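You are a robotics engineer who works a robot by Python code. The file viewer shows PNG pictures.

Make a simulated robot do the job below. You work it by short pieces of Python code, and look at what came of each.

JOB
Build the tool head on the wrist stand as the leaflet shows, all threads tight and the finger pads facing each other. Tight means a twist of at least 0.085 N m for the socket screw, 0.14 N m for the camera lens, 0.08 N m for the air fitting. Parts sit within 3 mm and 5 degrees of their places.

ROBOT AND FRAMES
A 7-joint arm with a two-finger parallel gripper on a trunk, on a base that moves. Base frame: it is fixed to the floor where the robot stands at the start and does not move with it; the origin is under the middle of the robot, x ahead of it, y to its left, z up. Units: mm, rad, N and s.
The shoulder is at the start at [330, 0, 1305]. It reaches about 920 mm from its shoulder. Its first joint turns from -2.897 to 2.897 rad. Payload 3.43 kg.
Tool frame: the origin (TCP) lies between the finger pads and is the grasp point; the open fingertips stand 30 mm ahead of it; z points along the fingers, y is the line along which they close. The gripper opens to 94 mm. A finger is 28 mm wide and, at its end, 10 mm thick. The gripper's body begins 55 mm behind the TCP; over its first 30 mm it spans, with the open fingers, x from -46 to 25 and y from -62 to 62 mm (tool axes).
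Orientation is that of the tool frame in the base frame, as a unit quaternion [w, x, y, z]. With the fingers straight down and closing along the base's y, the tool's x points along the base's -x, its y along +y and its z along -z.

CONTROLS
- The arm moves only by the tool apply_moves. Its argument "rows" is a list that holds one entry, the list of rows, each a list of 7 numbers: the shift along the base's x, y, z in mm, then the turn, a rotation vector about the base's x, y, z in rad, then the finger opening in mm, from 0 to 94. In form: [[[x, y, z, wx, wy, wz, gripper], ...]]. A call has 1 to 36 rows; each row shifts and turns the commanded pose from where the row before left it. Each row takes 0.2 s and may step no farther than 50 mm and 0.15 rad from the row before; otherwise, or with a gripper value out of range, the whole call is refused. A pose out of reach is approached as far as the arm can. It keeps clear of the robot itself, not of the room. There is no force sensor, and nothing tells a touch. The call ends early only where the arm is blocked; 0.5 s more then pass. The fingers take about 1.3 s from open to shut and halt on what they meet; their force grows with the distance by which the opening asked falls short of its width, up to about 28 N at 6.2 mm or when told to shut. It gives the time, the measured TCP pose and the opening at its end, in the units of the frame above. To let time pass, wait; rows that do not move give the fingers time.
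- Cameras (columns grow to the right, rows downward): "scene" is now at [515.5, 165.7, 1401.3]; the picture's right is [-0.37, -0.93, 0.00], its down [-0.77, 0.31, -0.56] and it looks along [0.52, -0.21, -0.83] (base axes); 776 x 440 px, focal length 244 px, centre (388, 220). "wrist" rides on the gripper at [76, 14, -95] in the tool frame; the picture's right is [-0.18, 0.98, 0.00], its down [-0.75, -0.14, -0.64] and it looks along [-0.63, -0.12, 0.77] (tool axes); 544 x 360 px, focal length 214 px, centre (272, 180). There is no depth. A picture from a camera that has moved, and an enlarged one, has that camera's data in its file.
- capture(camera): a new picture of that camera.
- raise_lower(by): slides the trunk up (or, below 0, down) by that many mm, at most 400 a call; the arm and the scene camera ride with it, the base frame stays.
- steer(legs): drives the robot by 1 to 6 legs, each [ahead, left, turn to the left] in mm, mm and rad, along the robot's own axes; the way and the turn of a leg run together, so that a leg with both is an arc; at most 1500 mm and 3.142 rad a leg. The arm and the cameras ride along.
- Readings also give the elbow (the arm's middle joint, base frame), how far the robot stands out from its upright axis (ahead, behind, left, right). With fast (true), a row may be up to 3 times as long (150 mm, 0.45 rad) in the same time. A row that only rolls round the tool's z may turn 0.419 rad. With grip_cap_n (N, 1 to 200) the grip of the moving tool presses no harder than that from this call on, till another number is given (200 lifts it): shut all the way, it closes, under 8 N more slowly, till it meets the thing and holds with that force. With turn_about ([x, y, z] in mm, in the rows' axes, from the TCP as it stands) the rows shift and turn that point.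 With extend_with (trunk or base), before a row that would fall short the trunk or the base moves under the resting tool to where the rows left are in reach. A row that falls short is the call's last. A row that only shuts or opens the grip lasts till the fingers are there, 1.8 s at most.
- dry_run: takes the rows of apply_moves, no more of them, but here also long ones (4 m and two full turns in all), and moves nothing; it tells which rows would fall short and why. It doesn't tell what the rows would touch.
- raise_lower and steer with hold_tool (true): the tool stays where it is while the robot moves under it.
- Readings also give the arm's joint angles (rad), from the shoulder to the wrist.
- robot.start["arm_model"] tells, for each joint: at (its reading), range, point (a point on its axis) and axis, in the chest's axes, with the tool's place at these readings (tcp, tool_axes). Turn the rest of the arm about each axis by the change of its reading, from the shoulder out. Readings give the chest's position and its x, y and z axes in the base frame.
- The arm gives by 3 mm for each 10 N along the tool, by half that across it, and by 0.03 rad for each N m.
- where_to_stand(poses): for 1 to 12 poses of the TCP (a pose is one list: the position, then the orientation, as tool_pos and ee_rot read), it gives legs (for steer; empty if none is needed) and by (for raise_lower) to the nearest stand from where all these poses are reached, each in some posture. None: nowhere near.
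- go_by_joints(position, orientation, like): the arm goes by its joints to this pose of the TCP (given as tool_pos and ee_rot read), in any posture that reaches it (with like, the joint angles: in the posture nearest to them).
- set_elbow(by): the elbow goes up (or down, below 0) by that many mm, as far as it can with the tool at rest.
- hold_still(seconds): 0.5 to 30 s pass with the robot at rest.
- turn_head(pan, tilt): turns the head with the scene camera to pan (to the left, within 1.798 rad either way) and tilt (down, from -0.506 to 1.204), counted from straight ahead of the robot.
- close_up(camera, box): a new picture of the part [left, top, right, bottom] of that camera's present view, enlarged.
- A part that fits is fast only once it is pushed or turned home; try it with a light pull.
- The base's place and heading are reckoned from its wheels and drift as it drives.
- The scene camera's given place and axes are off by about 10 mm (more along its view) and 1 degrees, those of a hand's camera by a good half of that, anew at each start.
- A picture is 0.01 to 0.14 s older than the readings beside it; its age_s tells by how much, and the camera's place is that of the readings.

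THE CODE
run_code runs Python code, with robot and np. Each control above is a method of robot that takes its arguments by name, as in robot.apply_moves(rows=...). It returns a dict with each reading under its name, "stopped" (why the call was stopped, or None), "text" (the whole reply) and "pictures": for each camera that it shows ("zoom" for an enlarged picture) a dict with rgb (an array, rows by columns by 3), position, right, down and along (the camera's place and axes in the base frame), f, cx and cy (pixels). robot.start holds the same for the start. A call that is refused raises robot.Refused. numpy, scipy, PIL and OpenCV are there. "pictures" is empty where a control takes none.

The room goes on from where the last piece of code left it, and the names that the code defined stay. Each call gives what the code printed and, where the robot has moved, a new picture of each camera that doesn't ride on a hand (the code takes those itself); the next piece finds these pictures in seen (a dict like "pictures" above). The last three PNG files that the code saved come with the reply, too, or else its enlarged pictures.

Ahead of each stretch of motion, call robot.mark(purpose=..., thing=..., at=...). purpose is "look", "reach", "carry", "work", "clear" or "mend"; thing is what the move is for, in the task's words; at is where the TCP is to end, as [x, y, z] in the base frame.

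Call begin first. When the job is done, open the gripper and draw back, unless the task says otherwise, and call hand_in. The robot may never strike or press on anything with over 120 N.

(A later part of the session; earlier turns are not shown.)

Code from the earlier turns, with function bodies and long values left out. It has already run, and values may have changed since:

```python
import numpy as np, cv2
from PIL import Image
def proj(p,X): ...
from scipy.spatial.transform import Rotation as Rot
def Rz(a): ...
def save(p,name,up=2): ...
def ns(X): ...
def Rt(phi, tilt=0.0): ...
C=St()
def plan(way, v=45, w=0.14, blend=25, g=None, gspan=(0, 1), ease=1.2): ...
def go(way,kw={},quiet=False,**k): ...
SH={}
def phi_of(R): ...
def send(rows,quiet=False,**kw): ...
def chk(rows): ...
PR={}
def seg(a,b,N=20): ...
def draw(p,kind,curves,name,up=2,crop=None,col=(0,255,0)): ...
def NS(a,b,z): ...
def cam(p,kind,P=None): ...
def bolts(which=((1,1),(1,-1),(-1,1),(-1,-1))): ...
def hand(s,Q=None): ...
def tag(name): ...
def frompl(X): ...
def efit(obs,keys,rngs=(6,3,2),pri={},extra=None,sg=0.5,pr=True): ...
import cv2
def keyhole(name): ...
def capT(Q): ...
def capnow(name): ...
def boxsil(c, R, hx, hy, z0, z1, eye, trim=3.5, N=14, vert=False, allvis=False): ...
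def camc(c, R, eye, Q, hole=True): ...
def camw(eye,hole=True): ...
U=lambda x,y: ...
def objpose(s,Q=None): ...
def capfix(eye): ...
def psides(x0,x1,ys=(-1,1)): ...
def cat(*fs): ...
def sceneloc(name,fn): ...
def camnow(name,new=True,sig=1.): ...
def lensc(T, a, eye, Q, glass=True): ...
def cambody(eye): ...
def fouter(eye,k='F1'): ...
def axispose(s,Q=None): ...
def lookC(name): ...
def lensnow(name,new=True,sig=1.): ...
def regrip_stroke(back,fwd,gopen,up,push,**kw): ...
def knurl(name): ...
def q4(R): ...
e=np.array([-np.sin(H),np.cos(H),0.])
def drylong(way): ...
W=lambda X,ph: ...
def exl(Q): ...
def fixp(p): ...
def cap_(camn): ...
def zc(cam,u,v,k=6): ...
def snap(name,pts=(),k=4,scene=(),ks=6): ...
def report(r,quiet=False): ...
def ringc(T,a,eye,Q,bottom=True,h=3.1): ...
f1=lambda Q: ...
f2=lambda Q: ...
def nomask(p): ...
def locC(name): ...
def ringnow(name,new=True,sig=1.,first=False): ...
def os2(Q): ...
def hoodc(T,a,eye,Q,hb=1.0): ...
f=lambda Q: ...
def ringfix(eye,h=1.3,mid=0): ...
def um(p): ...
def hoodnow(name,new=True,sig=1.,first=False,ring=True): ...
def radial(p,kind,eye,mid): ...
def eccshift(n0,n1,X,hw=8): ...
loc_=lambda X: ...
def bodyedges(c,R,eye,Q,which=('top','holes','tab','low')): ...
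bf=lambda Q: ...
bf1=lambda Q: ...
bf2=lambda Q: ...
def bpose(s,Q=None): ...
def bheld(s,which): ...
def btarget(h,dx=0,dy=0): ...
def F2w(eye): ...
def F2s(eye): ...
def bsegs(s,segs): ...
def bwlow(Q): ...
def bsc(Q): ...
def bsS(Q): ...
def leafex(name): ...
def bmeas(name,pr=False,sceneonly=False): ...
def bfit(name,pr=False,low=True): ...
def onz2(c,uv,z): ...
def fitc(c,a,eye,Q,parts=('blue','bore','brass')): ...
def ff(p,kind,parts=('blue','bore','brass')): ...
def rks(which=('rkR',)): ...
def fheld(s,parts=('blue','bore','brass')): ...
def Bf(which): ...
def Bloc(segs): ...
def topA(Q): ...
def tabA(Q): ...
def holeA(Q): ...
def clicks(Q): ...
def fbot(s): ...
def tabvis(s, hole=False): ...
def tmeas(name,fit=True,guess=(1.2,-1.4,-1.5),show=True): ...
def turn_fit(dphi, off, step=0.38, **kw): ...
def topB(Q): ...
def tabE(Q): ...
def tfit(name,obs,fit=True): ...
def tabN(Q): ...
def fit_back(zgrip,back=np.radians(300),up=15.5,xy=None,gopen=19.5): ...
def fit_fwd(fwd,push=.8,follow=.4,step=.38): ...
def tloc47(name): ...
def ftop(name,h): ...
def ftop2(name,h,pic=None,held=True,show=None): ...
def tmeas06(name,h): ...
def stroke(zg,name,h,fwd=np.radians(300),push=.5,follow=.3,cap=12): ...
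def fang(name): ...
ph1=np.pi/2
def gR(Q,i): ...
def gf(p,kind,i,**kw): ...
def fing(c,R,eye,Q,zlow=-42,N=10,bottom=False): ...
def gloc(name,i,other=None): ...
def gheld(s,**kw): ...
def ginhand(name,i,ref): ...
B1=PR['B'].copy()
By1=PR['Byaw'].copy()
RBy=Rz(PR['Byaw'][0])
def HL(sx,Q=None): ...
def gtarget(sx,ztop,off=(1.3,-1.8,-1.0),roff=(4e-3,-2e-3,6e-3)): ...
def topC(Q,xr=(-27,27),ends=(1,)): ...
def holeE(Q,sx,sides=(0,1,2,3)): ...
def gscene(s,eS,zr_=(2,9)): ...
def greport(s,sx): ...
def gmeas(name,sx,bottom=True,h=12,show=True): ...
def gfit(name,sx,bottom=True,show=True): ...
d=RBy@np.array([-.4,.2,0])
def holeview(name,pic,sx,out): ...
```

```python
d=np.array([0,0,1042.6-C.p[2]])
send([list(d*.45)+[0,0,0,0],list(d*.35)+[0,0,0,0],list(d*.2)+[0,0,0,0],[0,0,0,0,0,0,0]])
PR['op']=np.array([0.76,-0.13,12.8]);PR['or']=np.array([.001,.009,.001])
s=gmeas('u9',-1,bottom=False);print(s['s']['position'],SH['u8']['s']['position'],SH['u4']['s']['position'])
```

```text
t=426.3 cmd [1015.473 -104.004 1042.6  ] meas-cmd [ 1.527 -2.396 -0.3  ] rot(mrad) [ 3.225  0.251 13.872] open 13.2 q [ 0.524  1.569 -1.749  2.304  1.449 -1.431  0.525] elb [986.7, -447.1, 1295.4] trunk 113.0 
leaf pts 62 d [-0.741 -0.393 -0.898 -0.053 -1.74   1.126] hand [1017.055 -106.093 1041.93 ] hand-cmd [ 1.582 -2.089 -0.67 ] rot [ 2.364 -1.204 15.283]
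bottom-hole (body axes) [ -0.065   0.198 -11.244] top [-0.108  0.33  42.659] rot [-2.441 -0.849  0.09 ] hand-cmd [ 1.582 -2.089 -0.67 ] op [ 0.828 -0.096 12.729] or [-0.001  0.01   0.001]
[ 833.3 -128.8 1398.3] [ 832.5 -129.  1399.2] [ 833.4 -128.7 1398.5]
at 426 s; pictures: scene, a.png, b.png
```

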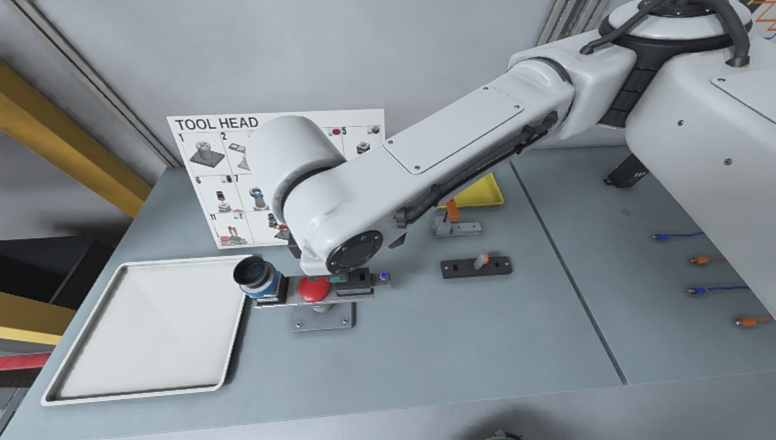

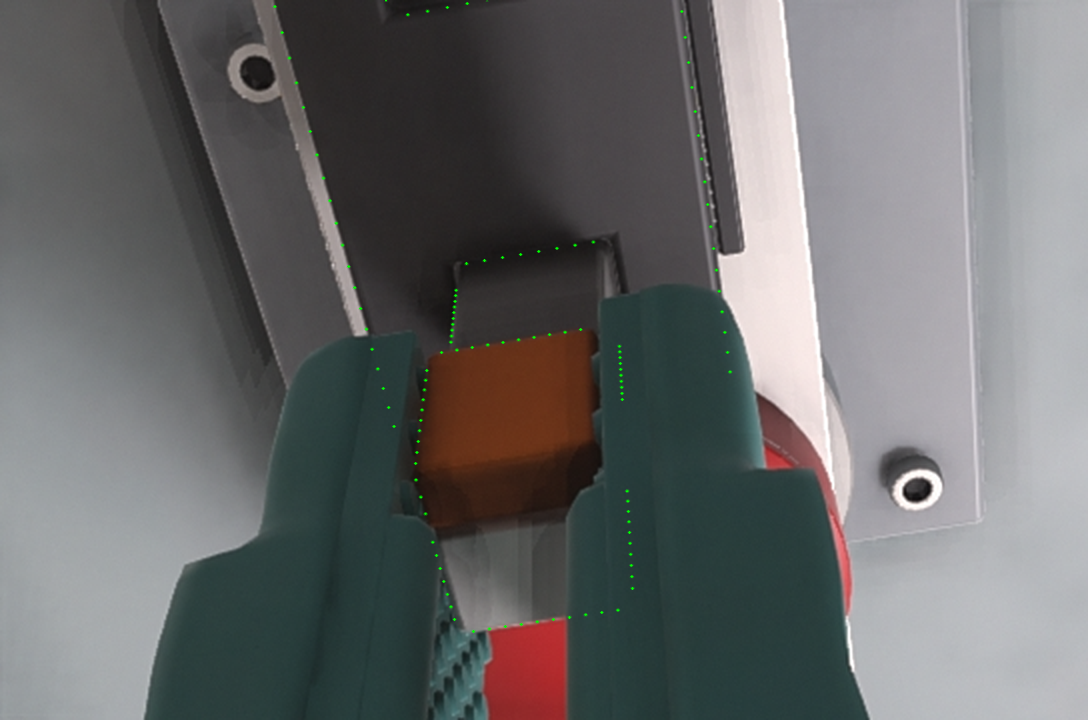

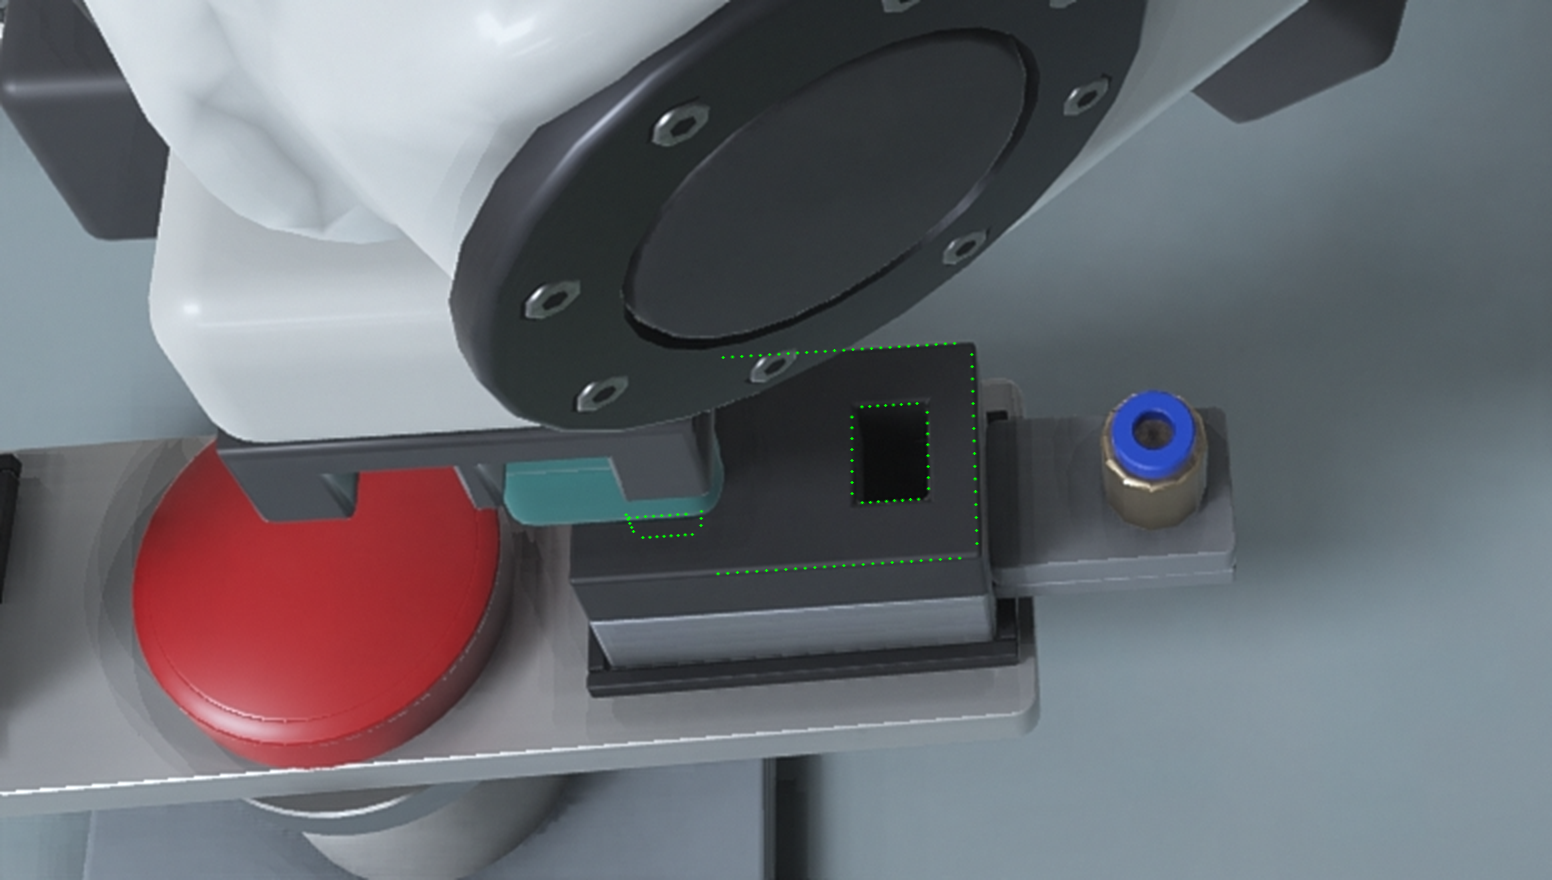

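```python
send([[0,0,-4,0,0,0,0],[0,0,-4,0,0,0,0],[0,0,-1.5,0,0,0,0],[0,0,0,0,0,0,0]],quiet=True)
send([[0,0,3.5,0,0,0,0],[0,0,2.7,0,0,0,0]])
PR['op']=np.array([0.76,-0.13,12.8]);PR['or']=np.array([.001,.009,.001])
s=gmeas('u10',-1,bottom=False)
F2T=PR['g2'].copy()
P2=np.r_[F2T[:2]-[1.0,-1.6],F2T[2]+40]
way=[(C.p+[0,0,26],C.R),(NS(1008,150,1068),C.R),(NS(1040,-50,1020),Rt(ph1-.008)),(P2+[0,0,24],Rt(ph1-.008)),(P2,Rt(ph1-.008))]
rows=plan(way,v=42,blend=18,g=27,gspan=(0,.3))
P=C.p+np.cumsum(np.array(rows)[:,:3],0)
print(np.round([np.r_[ns(p)[:2],p[2]] for p in P],1),chk(rows))
```

```text
t=427.8 cmd [1015.473 -104.004 1039.3  ] meas-cmd [ 1.627 -1.596  0.2  ] rot(mrad) [ 6.018 -0.203 13.871] open 13.2 q [ 0.524  1.571 -1.759  2.307  1.44  -1.421  0.529] elb [985.3, -447.6, 1294.4] trunk 113.0 
leaf pts 62 d [ 0.016 -1.032  0.197 -0.347 -1.451  1.476] hand [1016.67  -106.072 1039.547] hand-cmd [ 1.197 -2.068  0.247] rot [ 3.994 -4.103 15.355]
bottom-hole (body axes) [  0.011  -0.02  -13.462] top [ 0.028  0.012 40.442] rot [-0.557  0.3    0.241] hand-cmd [ 1.197 -2.068  0.247] op [ 0.895 -0.122 12.561] or [-0.002  0.011  0.001]
[[1001.   200.  1055.8]
 [1005.4  168.3 1067. ]
 [1011.5  127.9 1062.7]
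 [1017.9   88.  1053.1]
 [1024.3   48.2 1043.6]
 [1030.7    8.3 1034. ]
 [1037.1  -31.6 1024.4]
 [1044.2  -66.8 1005.8]
 [1050.5  -92.1  976.7]
 [1050.7  -93.   959.9]] every row is in reach
at 428 s; pictures: scene, a.png, b.png
```

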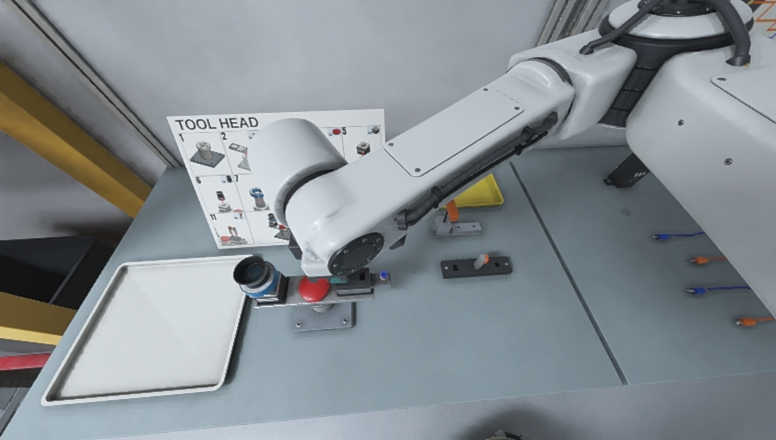

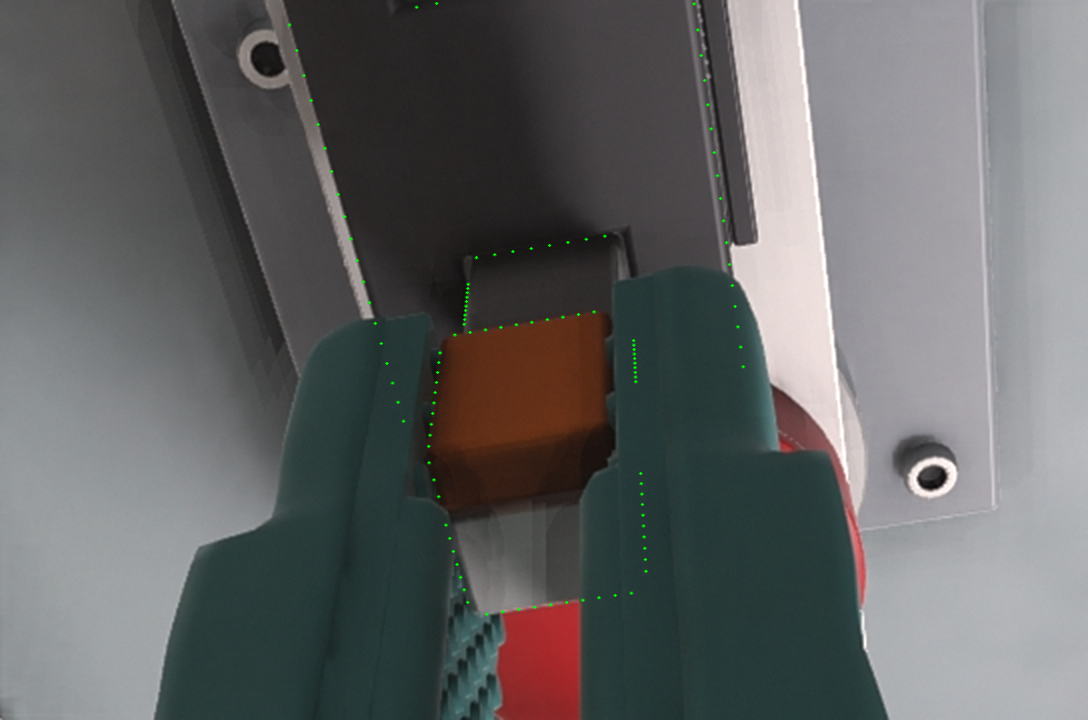

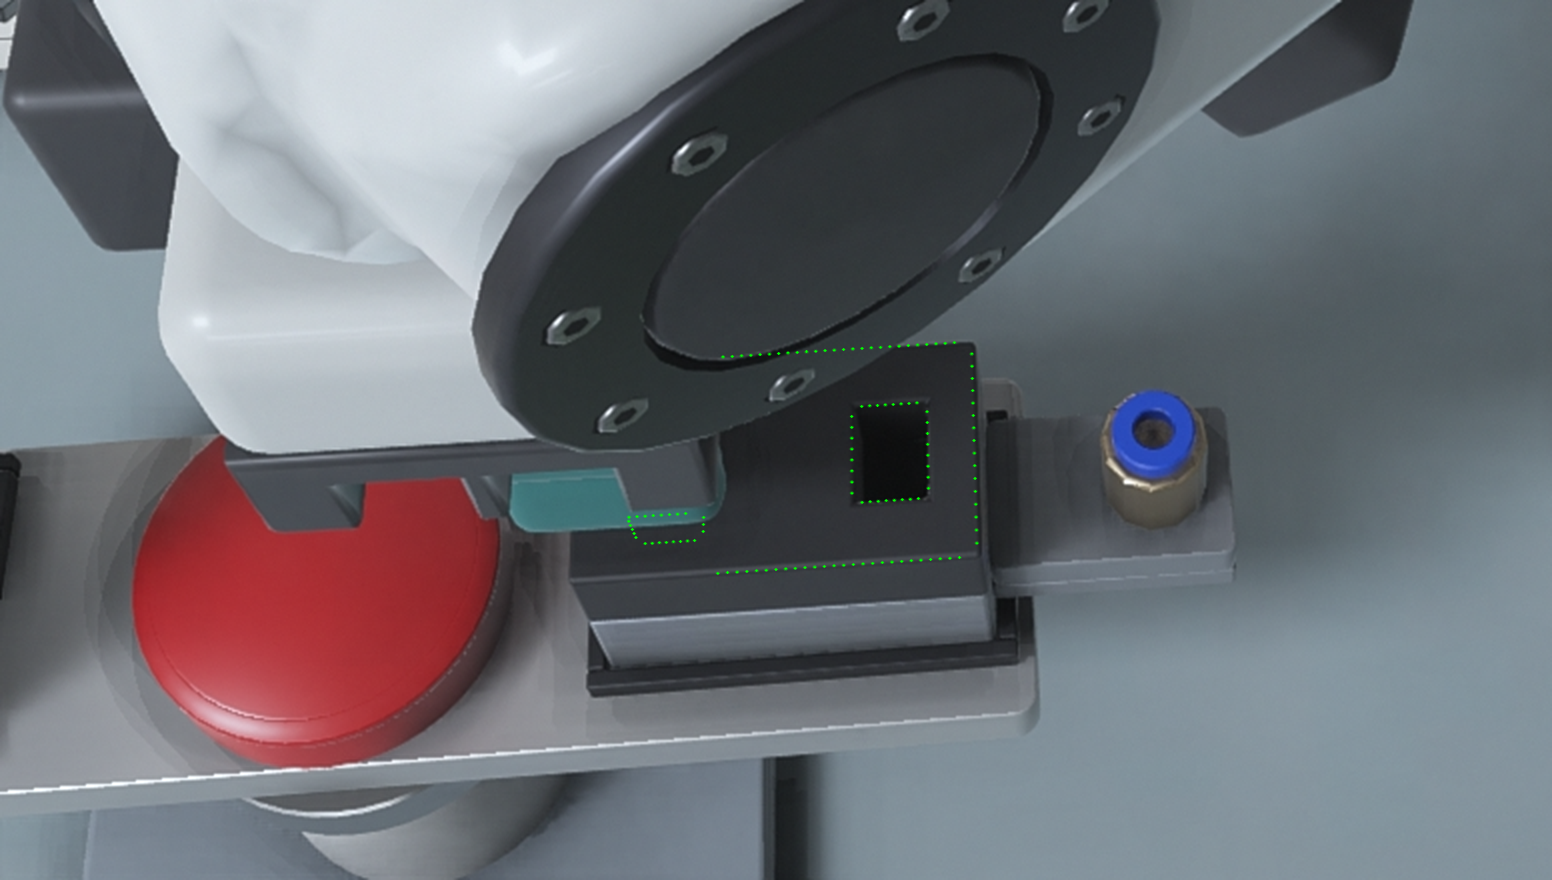

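```python
robot.mark(purpose='clear',thing='finger',at=[float(v) for v in C.p+[0,0,26]])
send([[0,0,0,0,0,0,26]],quiet=True)
rows=plan(way,v=42,blend=18,g=27,gspan=(0,.3));rows[0][2]+=4;rows[1][2]-=4
robot.mark(purpose='reach',thing='finger',at=[float(v) for v in F2T+[0,0,12.6]])
send(rows)
s=snap('v0',pts=[F2T+[0,0,-15]],k=4,scene=[frompl([85,0,50])],ks=6);tag('v0')
z0=s['z'][0];t_,_=hand(s);PR['d_v0'][:3]=s['cp']+[1.0,-2.2,-.5]-t_
s['z'].append(zc('wrist',*proj(cam(s['w'],'w'),PR['rkR']+e*25),2.5));tag('v0')
efit([(z0,'w',gf(z0,'w',2)),(s['z'][1],'w',rks())],['d_v0'],rngs=(10,5,3,2),pri={'d_v0':(np.zeros(6),np.array([1.5,1.5,.8,2,2,2.]))})
t_,R_=hand(s);print('hand-cmd',t_-s['cp'],Rot.from_matrix(R_@s['cR'].T).as_rotvec()*1000,'top in tool',R_.T@(PR['g2']-t_))
draw(z0,'w',gf(z0,'w',2)(PR),'a.png');draw(s['z'][1],'w',rks()(PR),'b.png');save(s['sz'][0],'c.png')
```

```text
t=431.7 cmd [ 976.28  -399.442  959.861] meas-cmd [ 0.12  -0.358  0.739] rot(mrad) [7.207 0.313 9.862] open 26.4 q [ 1.347  1.508 -2.091  2.423  1.126 -1.281 -0.115] elb [762.6, -647.8, 1278.1] trunk 113.0 
med|res| px [0.14, 0.08] n [69, 20]
   d_v0 [-0.3    0.148  1.259 -0.772  0.27   3.301] +- [0.219 0.282 0.08  1.592 1.223 0.652]
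hand-cmd [ 1.422 -0.795  0.383] [ 5.574 -1.381 11.091] top in tool [ 1.126  0.155 40.376]
at 432 s; pictures: scene, a.png, b.png, c.png
```

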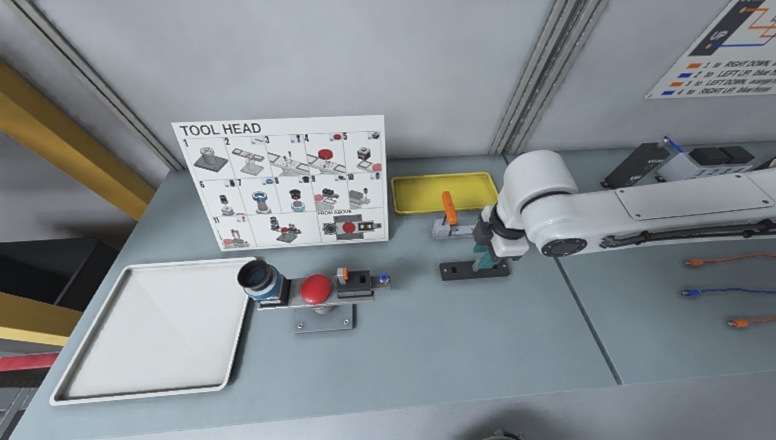

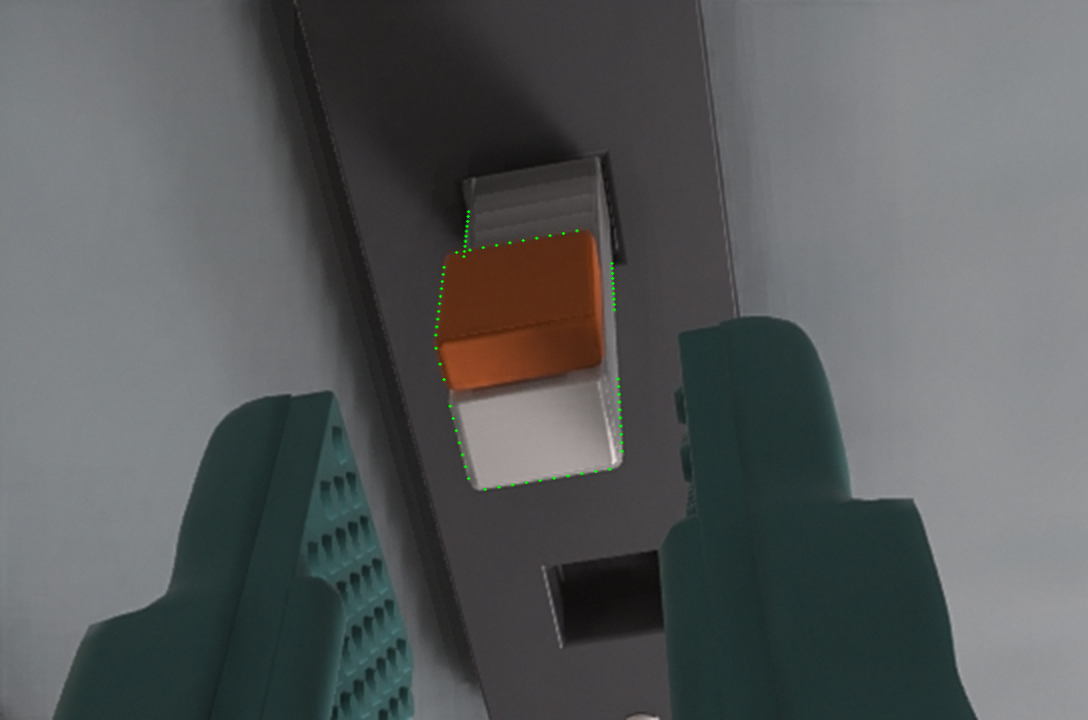

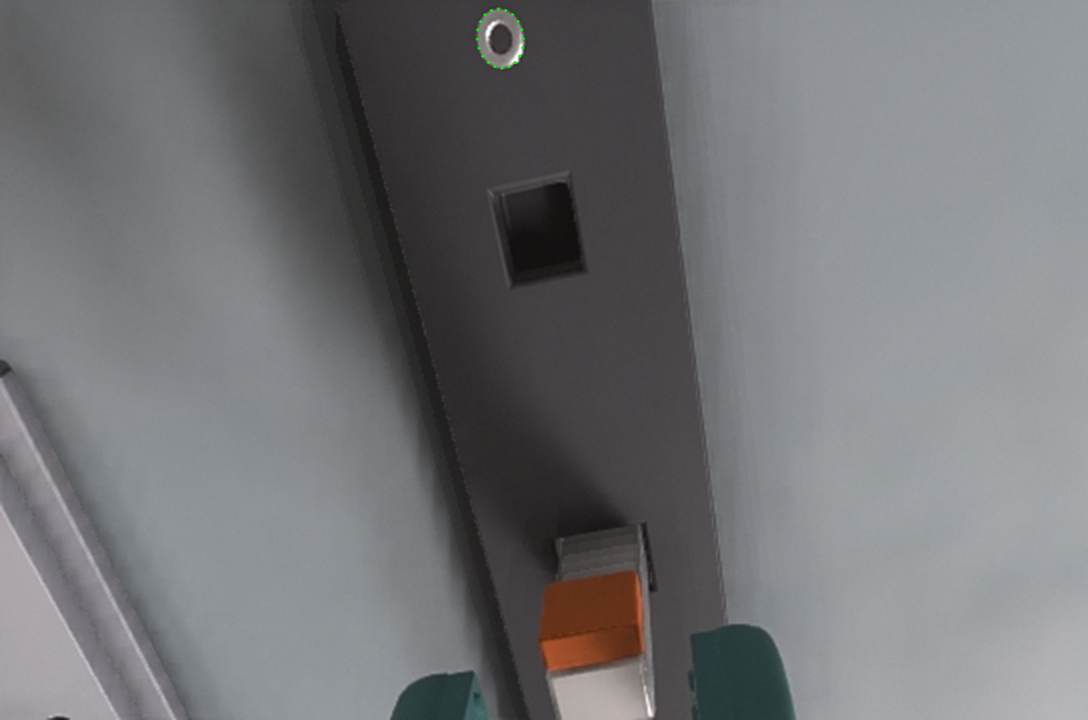

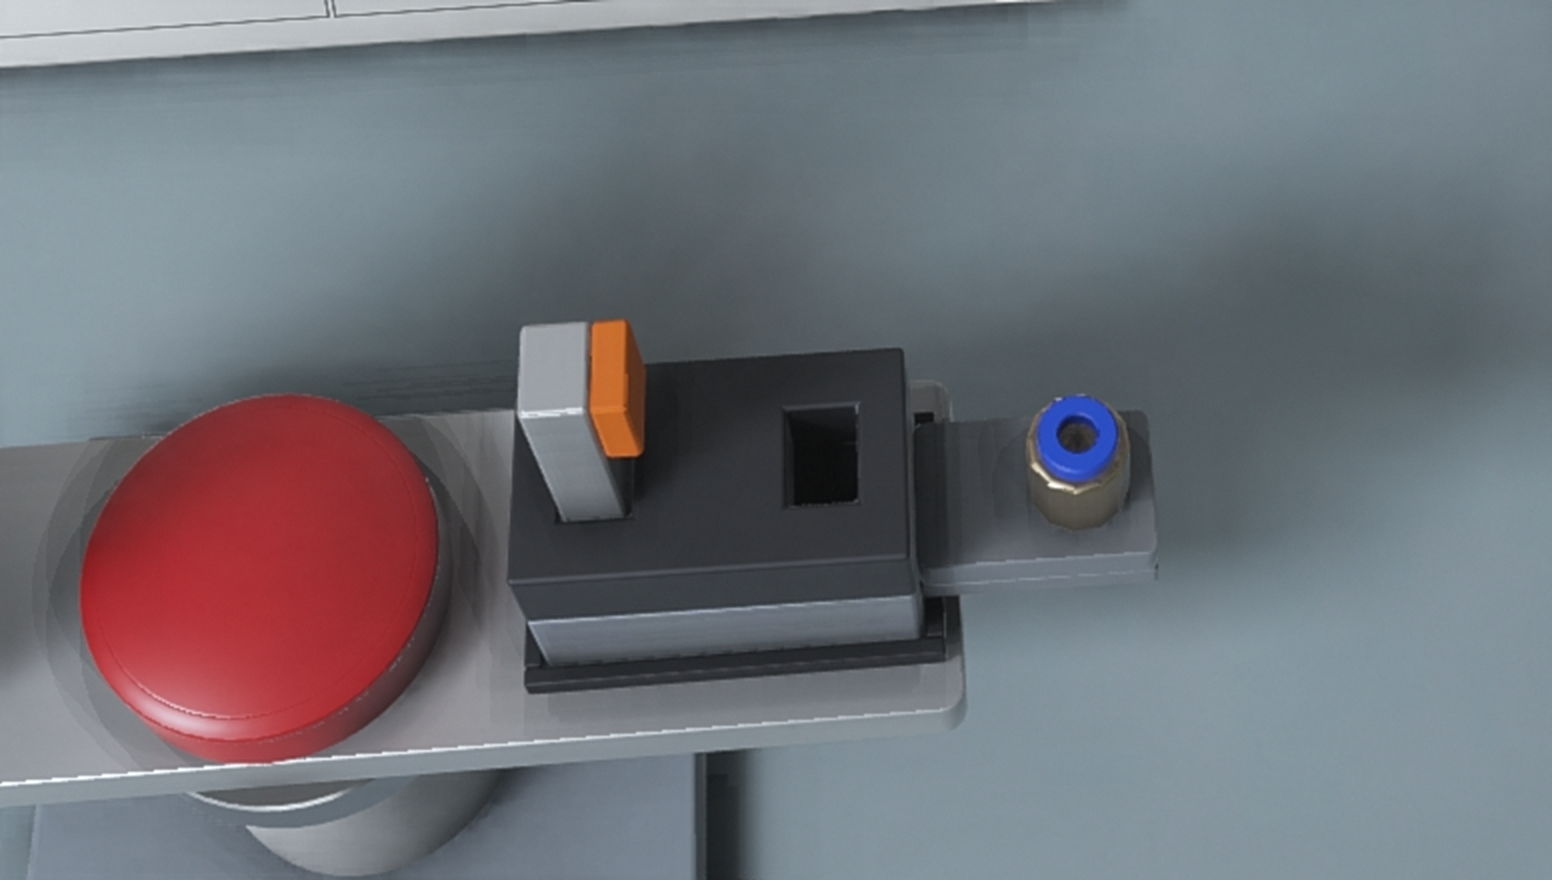

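```python
G2=C.p+R_[:,0]*0.5+R_[:,1]*0.3;G2[2]=C.p[2]-27.4
go([(G2,C.R)],v=16,g=22)
s=snap('v1',pts=[F2T+[0,0,-18]],k=4);s['z'].append(zc('wrist',*proj(cam(s['w'],'w'),PR['rkR']+e*25),2.5));tag('v1')
z0=s['z'][0];t_,_=hand(s);PR['d_v1'][:3]=s['cp']+[1.2,-1.2,.3]-t_
PR['pk']=np.r_[PR['ft'][:2]*0+[962.62,-448.84],874.4]
efit([(z0,'w',gf(z0,'w',2)),(s['z'][1],'w',rks())],['d_v1'],rngs=(10,5,3,2),pri={'d_v1':(np.zeros(6),np.array([1.5,1.5,.6,2,2,2.]))})
t_,R_=hand(s);top=R_.T@(PR['g2']-t_);print('hand-cmd',t_-s['cp'],Rot.from_matrix(R_@s['cR'].T).as_rotvec()*1000,'top in tool',top)
draw(z0,'w',gf(z0,'w',2)(PR),'b.png');draw(s['z'][1],'w',rks()(PR),'c.png')
if abs(top[1])<1.0 and abs(top[0])<2.5:
    send([[0,0,0,0,0,0,0]],grip_cap_n=200)
    s=ginhand('v2',2,'v1')
```

```text
t=432.8 cmd [ 975.847 -399.832  932.461] meas-cmd [-0.647 -0.768 -0.461] rot(mrad) [7.207 0.313 9.862] open 22.2 q [ 1.346  1.459 -2.155  2.379  1.054 -1.264 -0.124] elb [762.5, -641.8, 1254.5] trunk 108.0 
med|res| px [0.19, 0.1] n [55, 20]
   d_v1 [ 0.945 -0.213 -0.626 -0.387  1.51   1.444] +- [0.186 0.234 0.073 1.562 1.245 0.576]
hand-cmd [ 0.031 -1.3   -0.768] [ 5.927  0.785 12.007] top in tool [-0.431 -1.344 11.832]
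at 433 s; pictures: scene, b.png, c.png
```

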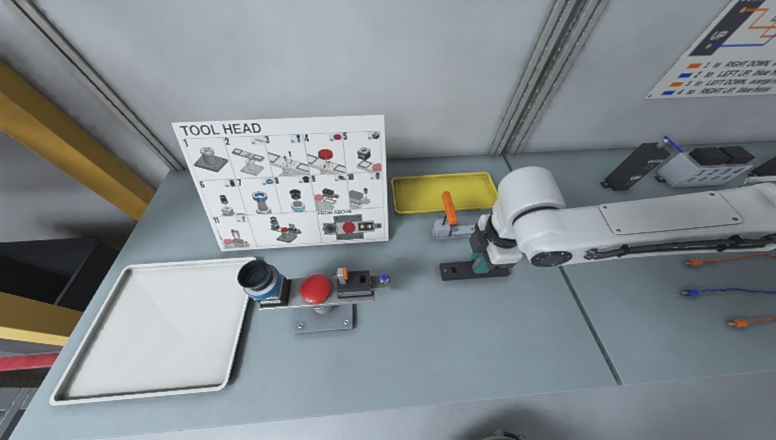

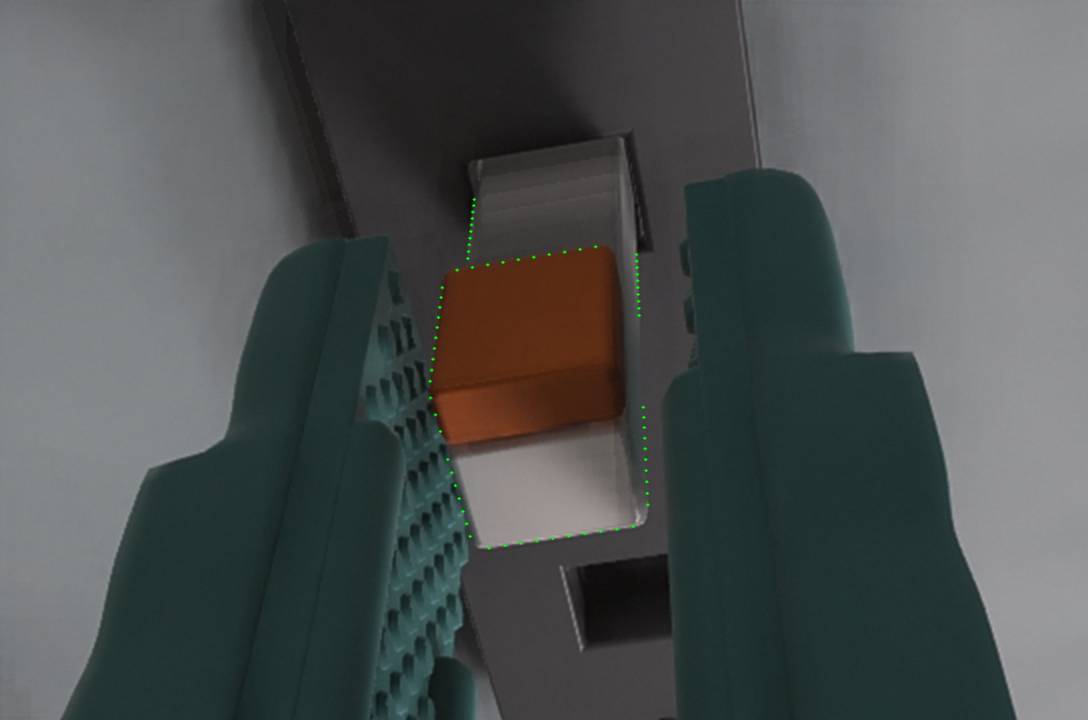

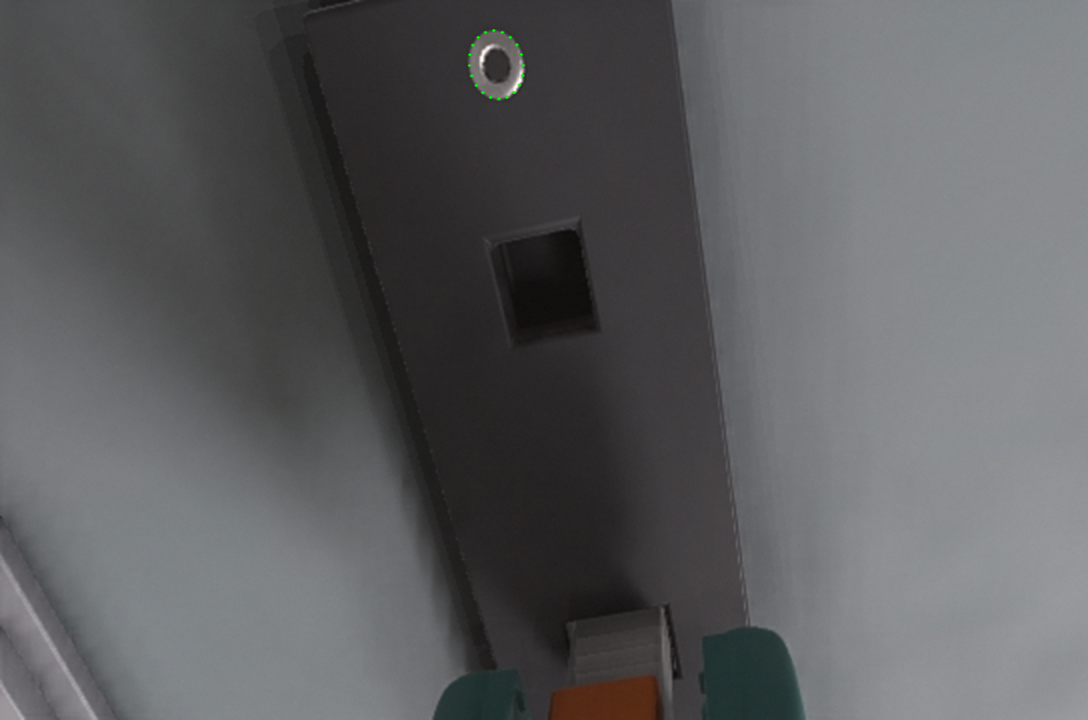

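```python
d=R_[:,1]*-1.0
send([[d[0],d[1],0,0,0,0,18],[0,0,0,0,0,0,0]],grip_cap_n=200)
s=ginhand('v2',2,'v1')
PT,RP=gtarget(1,62,off=(1.4,-1.2,-.8),roff=(-8e-3,0,9e-3))
ph2=phi_of(RP)%(2*np.pi);print(PT,ph2)
way=[(C.p+[0,0,26],C.R),(NS(1046,-70,1010),Rt(2.35)),(NS(1030,10,1055),Rt(3.3)),(NS(1010,115,1076),Rt(4.3)),(PT+[0,0,14],RP),(PT,RP)]
rows=plan(way,v=30,w=.145,blend=10)
P=C.p+np.cumsum(np.array(rows)[:,:3],0)
print(np.round([np.r_[ns(p)[:2],p[2],r[5]*100] for p,r in zip(P,rows)],0),chk(rows+[[0,0,-15,0,0,0,0]]*2))
```

```text
t=433.5 cmd [ 976.803 -400.124  932.461] meas-cmd [ 0.797 -1.376  0.539] rot(mrad) [7.207 0.313 9.862] open 13.4 q [ 1.34   1.459 -2.15   2.375  1.059 -1.264 -0.124] elb [759.5, -644.3, 1253.7] trunk 100.0 
med|res| px [0.11] n [39]
   op [ 0.192 -0.188 11.845] +- [0.13  0.055 0.166]
   or [-0.008  0.008  0.001] +- [0.002 0.006 0.004]
[1005.077 -138.243 1061.179] 4.696671032092478
[[1051.  -94.  944.    0.]
 [1051.  -91.  963.    7.]
 [1050.  -87.  972.   14.]
 [1049.  -83.  981.   14.]
 [1048.  -79.  991.   14.]
 [1047.  -75. 1000.   14.]
 [1046.  -70. 1009.   14.]
 [1044.  -60. 1016.   14.]
 [1042.  -48. 1022.   14.]
 [1039.  -36. 1029.   14.]
 [1037.  -24. 1036.   14.]
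 [1035.  -13. 1042.   14.]
 [1032.   -1. 1049.   14.]
 [1030.   11. 1055.   14.]
 [1027.   26. 1058.   14.]
 [1024.   40. 1061.   14.]
 [1021.   55. 1064.   14.]
 [1019.   70. 1067.   14.]
 [1016.   84. 1070.   14.]
 [1013.   99. 1073.   14.]
 [1010.  114. 1076.   14.]
 [1007.  131. 1076.   14.]
 [1004.  149. 1075.   14.]
 [1001.  164. 1072.   13.]
 [1001.  165. 1061.    0.]] every row is in reach
at 434 s; pictures: scene, a.png
```

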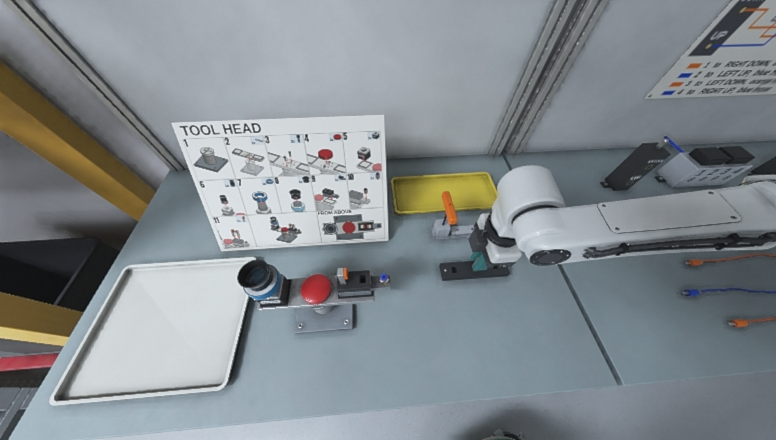

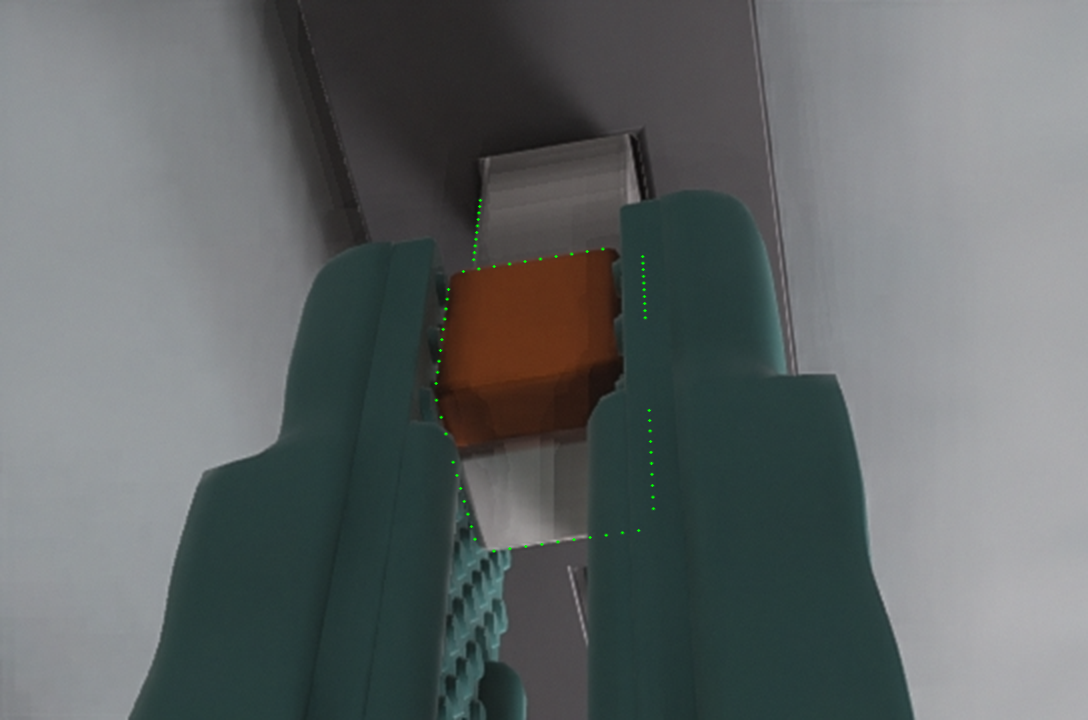

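```python
rows[0][2]+=4;rows[1][2]-=4
robot.mark(purpose='carry',thing='finger',at=[float(v) for v in PT+[0,0,-22]])
send(rows)
s=snap('v3',pts=[HL(1)+[0,0,18]],k=4,scene=[frompl([75,0,50])],ks=6)
s['z'].append(zc('wrist',*proj(cam(s['w'],'w'),PR['B']+RBy@[-15,0,0]),2.2));tag('v3')
save(s['z'][0],'a.png');save(s['z'][1],'b.png');save(s['sz'][0],'c.png')
```

```text
t=439.1 cmd [1005.077 -138.243 1061.179] meas-cmd [-0.577 -2.357  0.421] rot(mrad) [-7.203 -3.633 13.632] open 13.3 q [ 0.581  1.778 -1.834  2.388  1.529 -1.243 -2.623] elb [973.2, -464.1, 1377.4] trunk 108.0
at 439 s; pictures: scene, a.png, b.png, c.png
```

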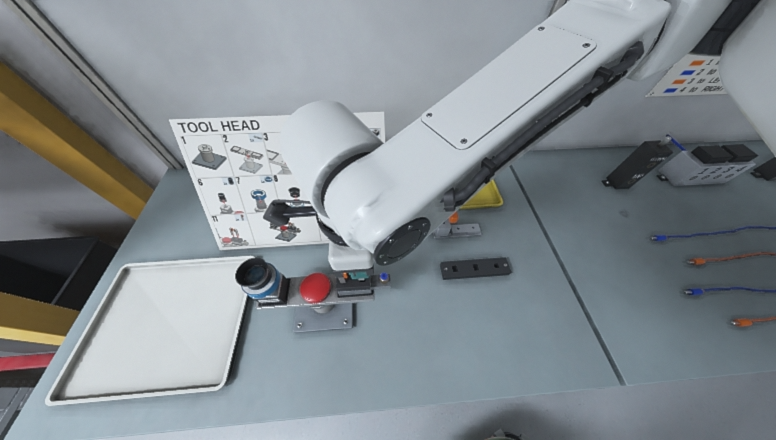

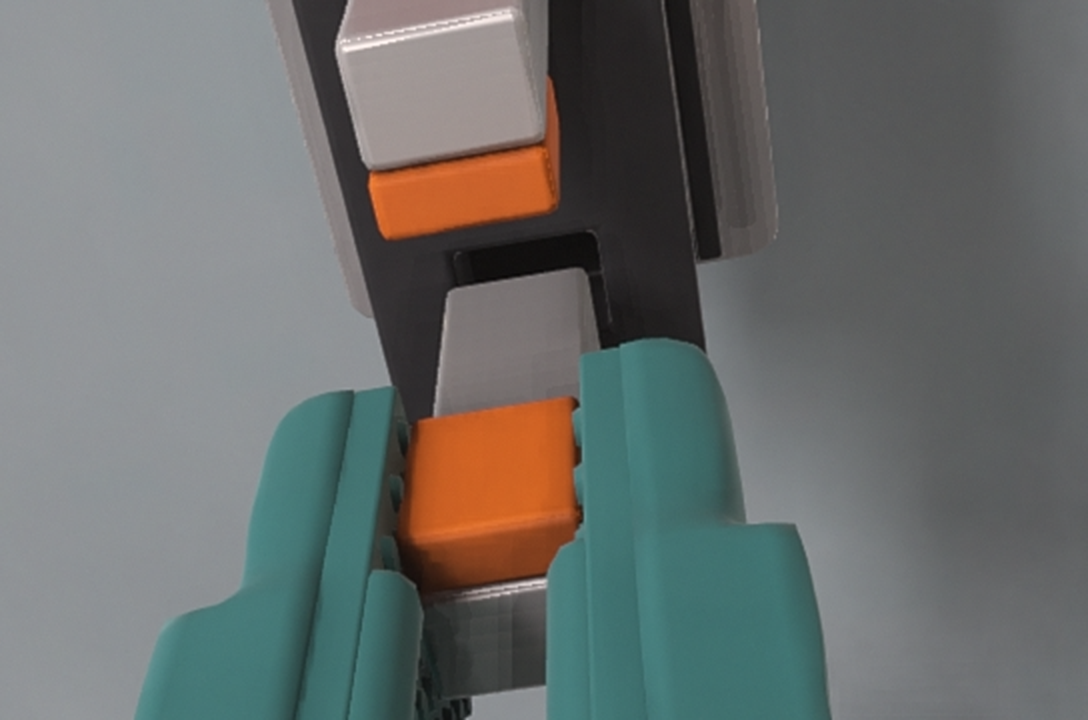

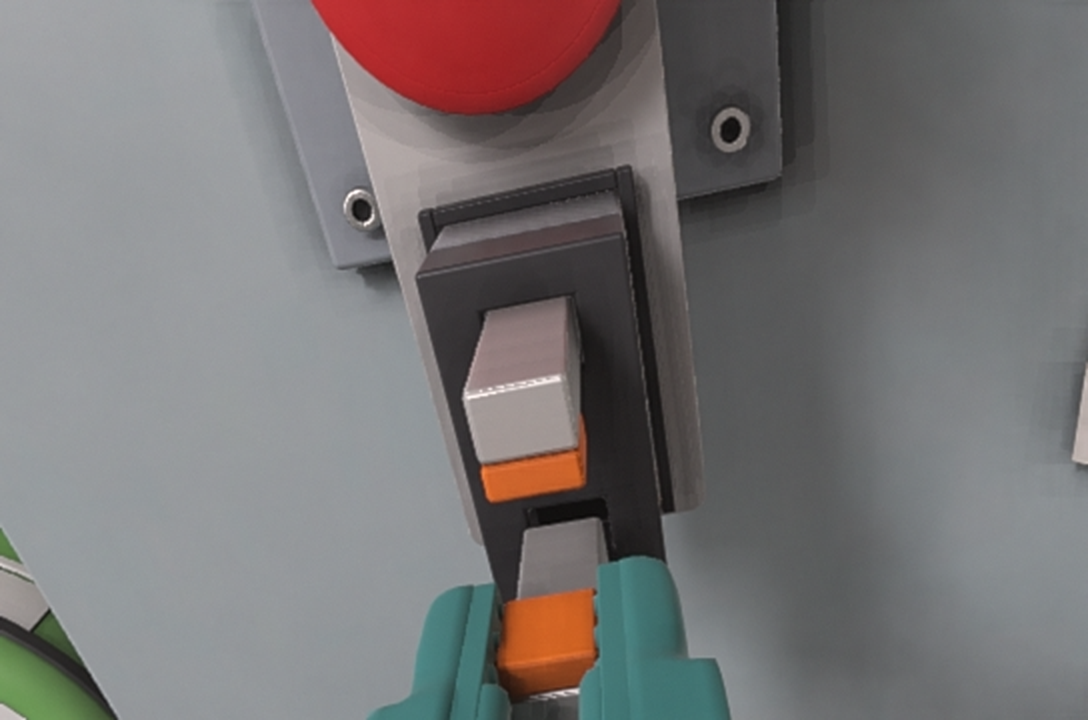

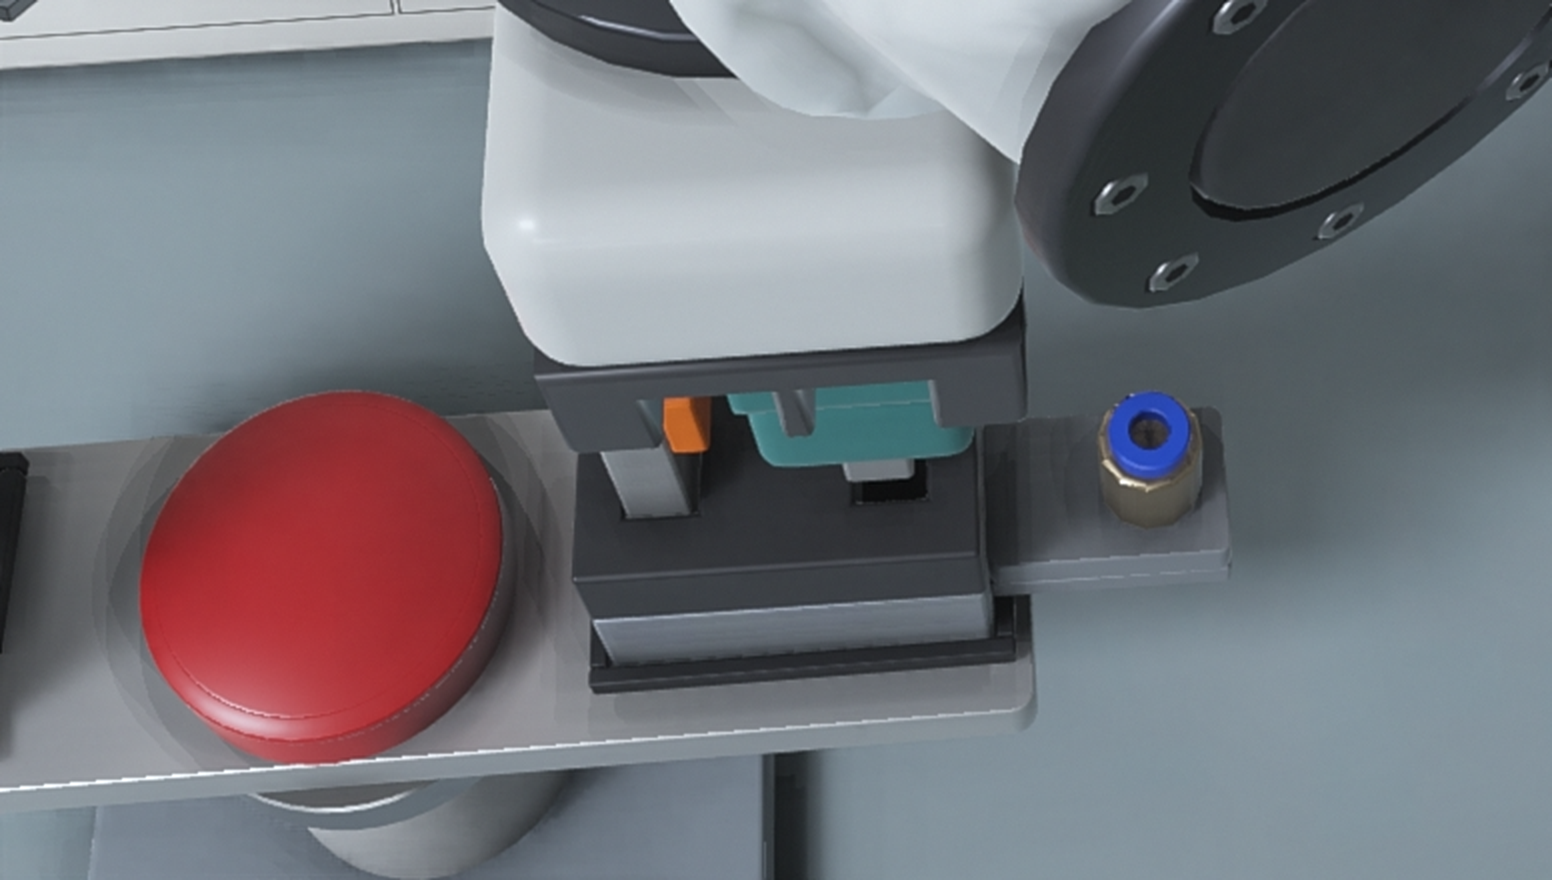

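```python
bS=Bloc(lambda Q:[seg([-27,-Q['bd'][1],0],[27,-Q['bd'][1],0],26),seg([-Q['bd'][0],-15,0],[-Q['bd'][0],-1,0],10),seg([Q['bd'][0],-15,0],[Q['bd'][0],-2,0],10)]+holeE(Q,1,(3,)))
bW=Bloc(lambda Q:topC(Q,(-27,22),(-1,))+holeE(Q,1,(0,)))
def gfit2(name,bottom=True,show=True):
    s=SH[name];z0,z1=s['z'];zs=s['sz'][0];eS=cam(zs,'s')['position'];ks='ds_'+name;zs['shot']=ks;PR[ks]=PR['ds_u0'].copy()
    efit([(zs,'s',cat(F2s(eS),psides(20,100,(-1,)),bS,capfix(eS)))],[ks],rngs=(4,2),pri={ks:(PR['ds_u0'].copy(),np.array([.3,.3,.3,.5,.5,.5]))},pr=False)
    dk='d_'+name;PR[dk]=np.zeros(6);t_,_=hand(s);PR[dk][:2]=(s['cp']+[1.4,-1.3,0]-t_)[:2]
    efit([(z1,'w',cat(bW,bolts(),capfix(cam(z1,'w')['position']))),(z0,'w',Bloc(lambda Q:holeE(Q,1,(0,))))],[dk],rngs=(7,4,2),pri={dk:(np.zeros(6),np.array([1.2,1.2,1,2,2,2.]))},pr=True)
    c,R=bpose(s);zl=max(-48,PR['B'][2]+2-c[2])
    gw=gheld(s,zlow=zl if zl<-33 else None,bottom=bottom)
    efit([(z0,'w',gw)]+([(zs,'s',gscene(s,eS,(1.5,5)))] if bottom else []),['op','or'],rngs=(4,3,2),pri={'op':(OP0,np.array([.3,.15,.3])),'or':(OR0,np.array([.006,.006,.003]))},pr=False)
    greport(s,1)
    if show: draw(z0,'w',cat(gw,bW)(PR),'a.png');draw(zs,'s',cat(bS,gscene(s,eS,(1.5,5)))(PR),'b.png');draw(z1,'w',cat(bW,bolts())(PR),'c.png')
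    return s
OP0=PR['op'].copy();OR0=np.array([-.002,.008,.001]);PR['or']=OR0.copy()
s=gfit2('v3')
```

```text
med|res| px [0.13, 0.15] n [110, 8]
   d_v3 [ 1.434  1.257 -0.312 -2.264 -1.106  1.669] +- [0.155 0.129 0.148 0.583 0.626 0.933]
bottom-hole (body axes) [-0.938 -0.7    8.167] top [-1.008 -0.759 62.066] rot [ 1.149 -1.298  5.328] hand-cmd [ 0.91  -0.05  -0.694] op [ 0.259 -0.158 11.884] or [-0.007  0.007  0.001]
at 439 s; pictures: a.png, b.png, c.png
```

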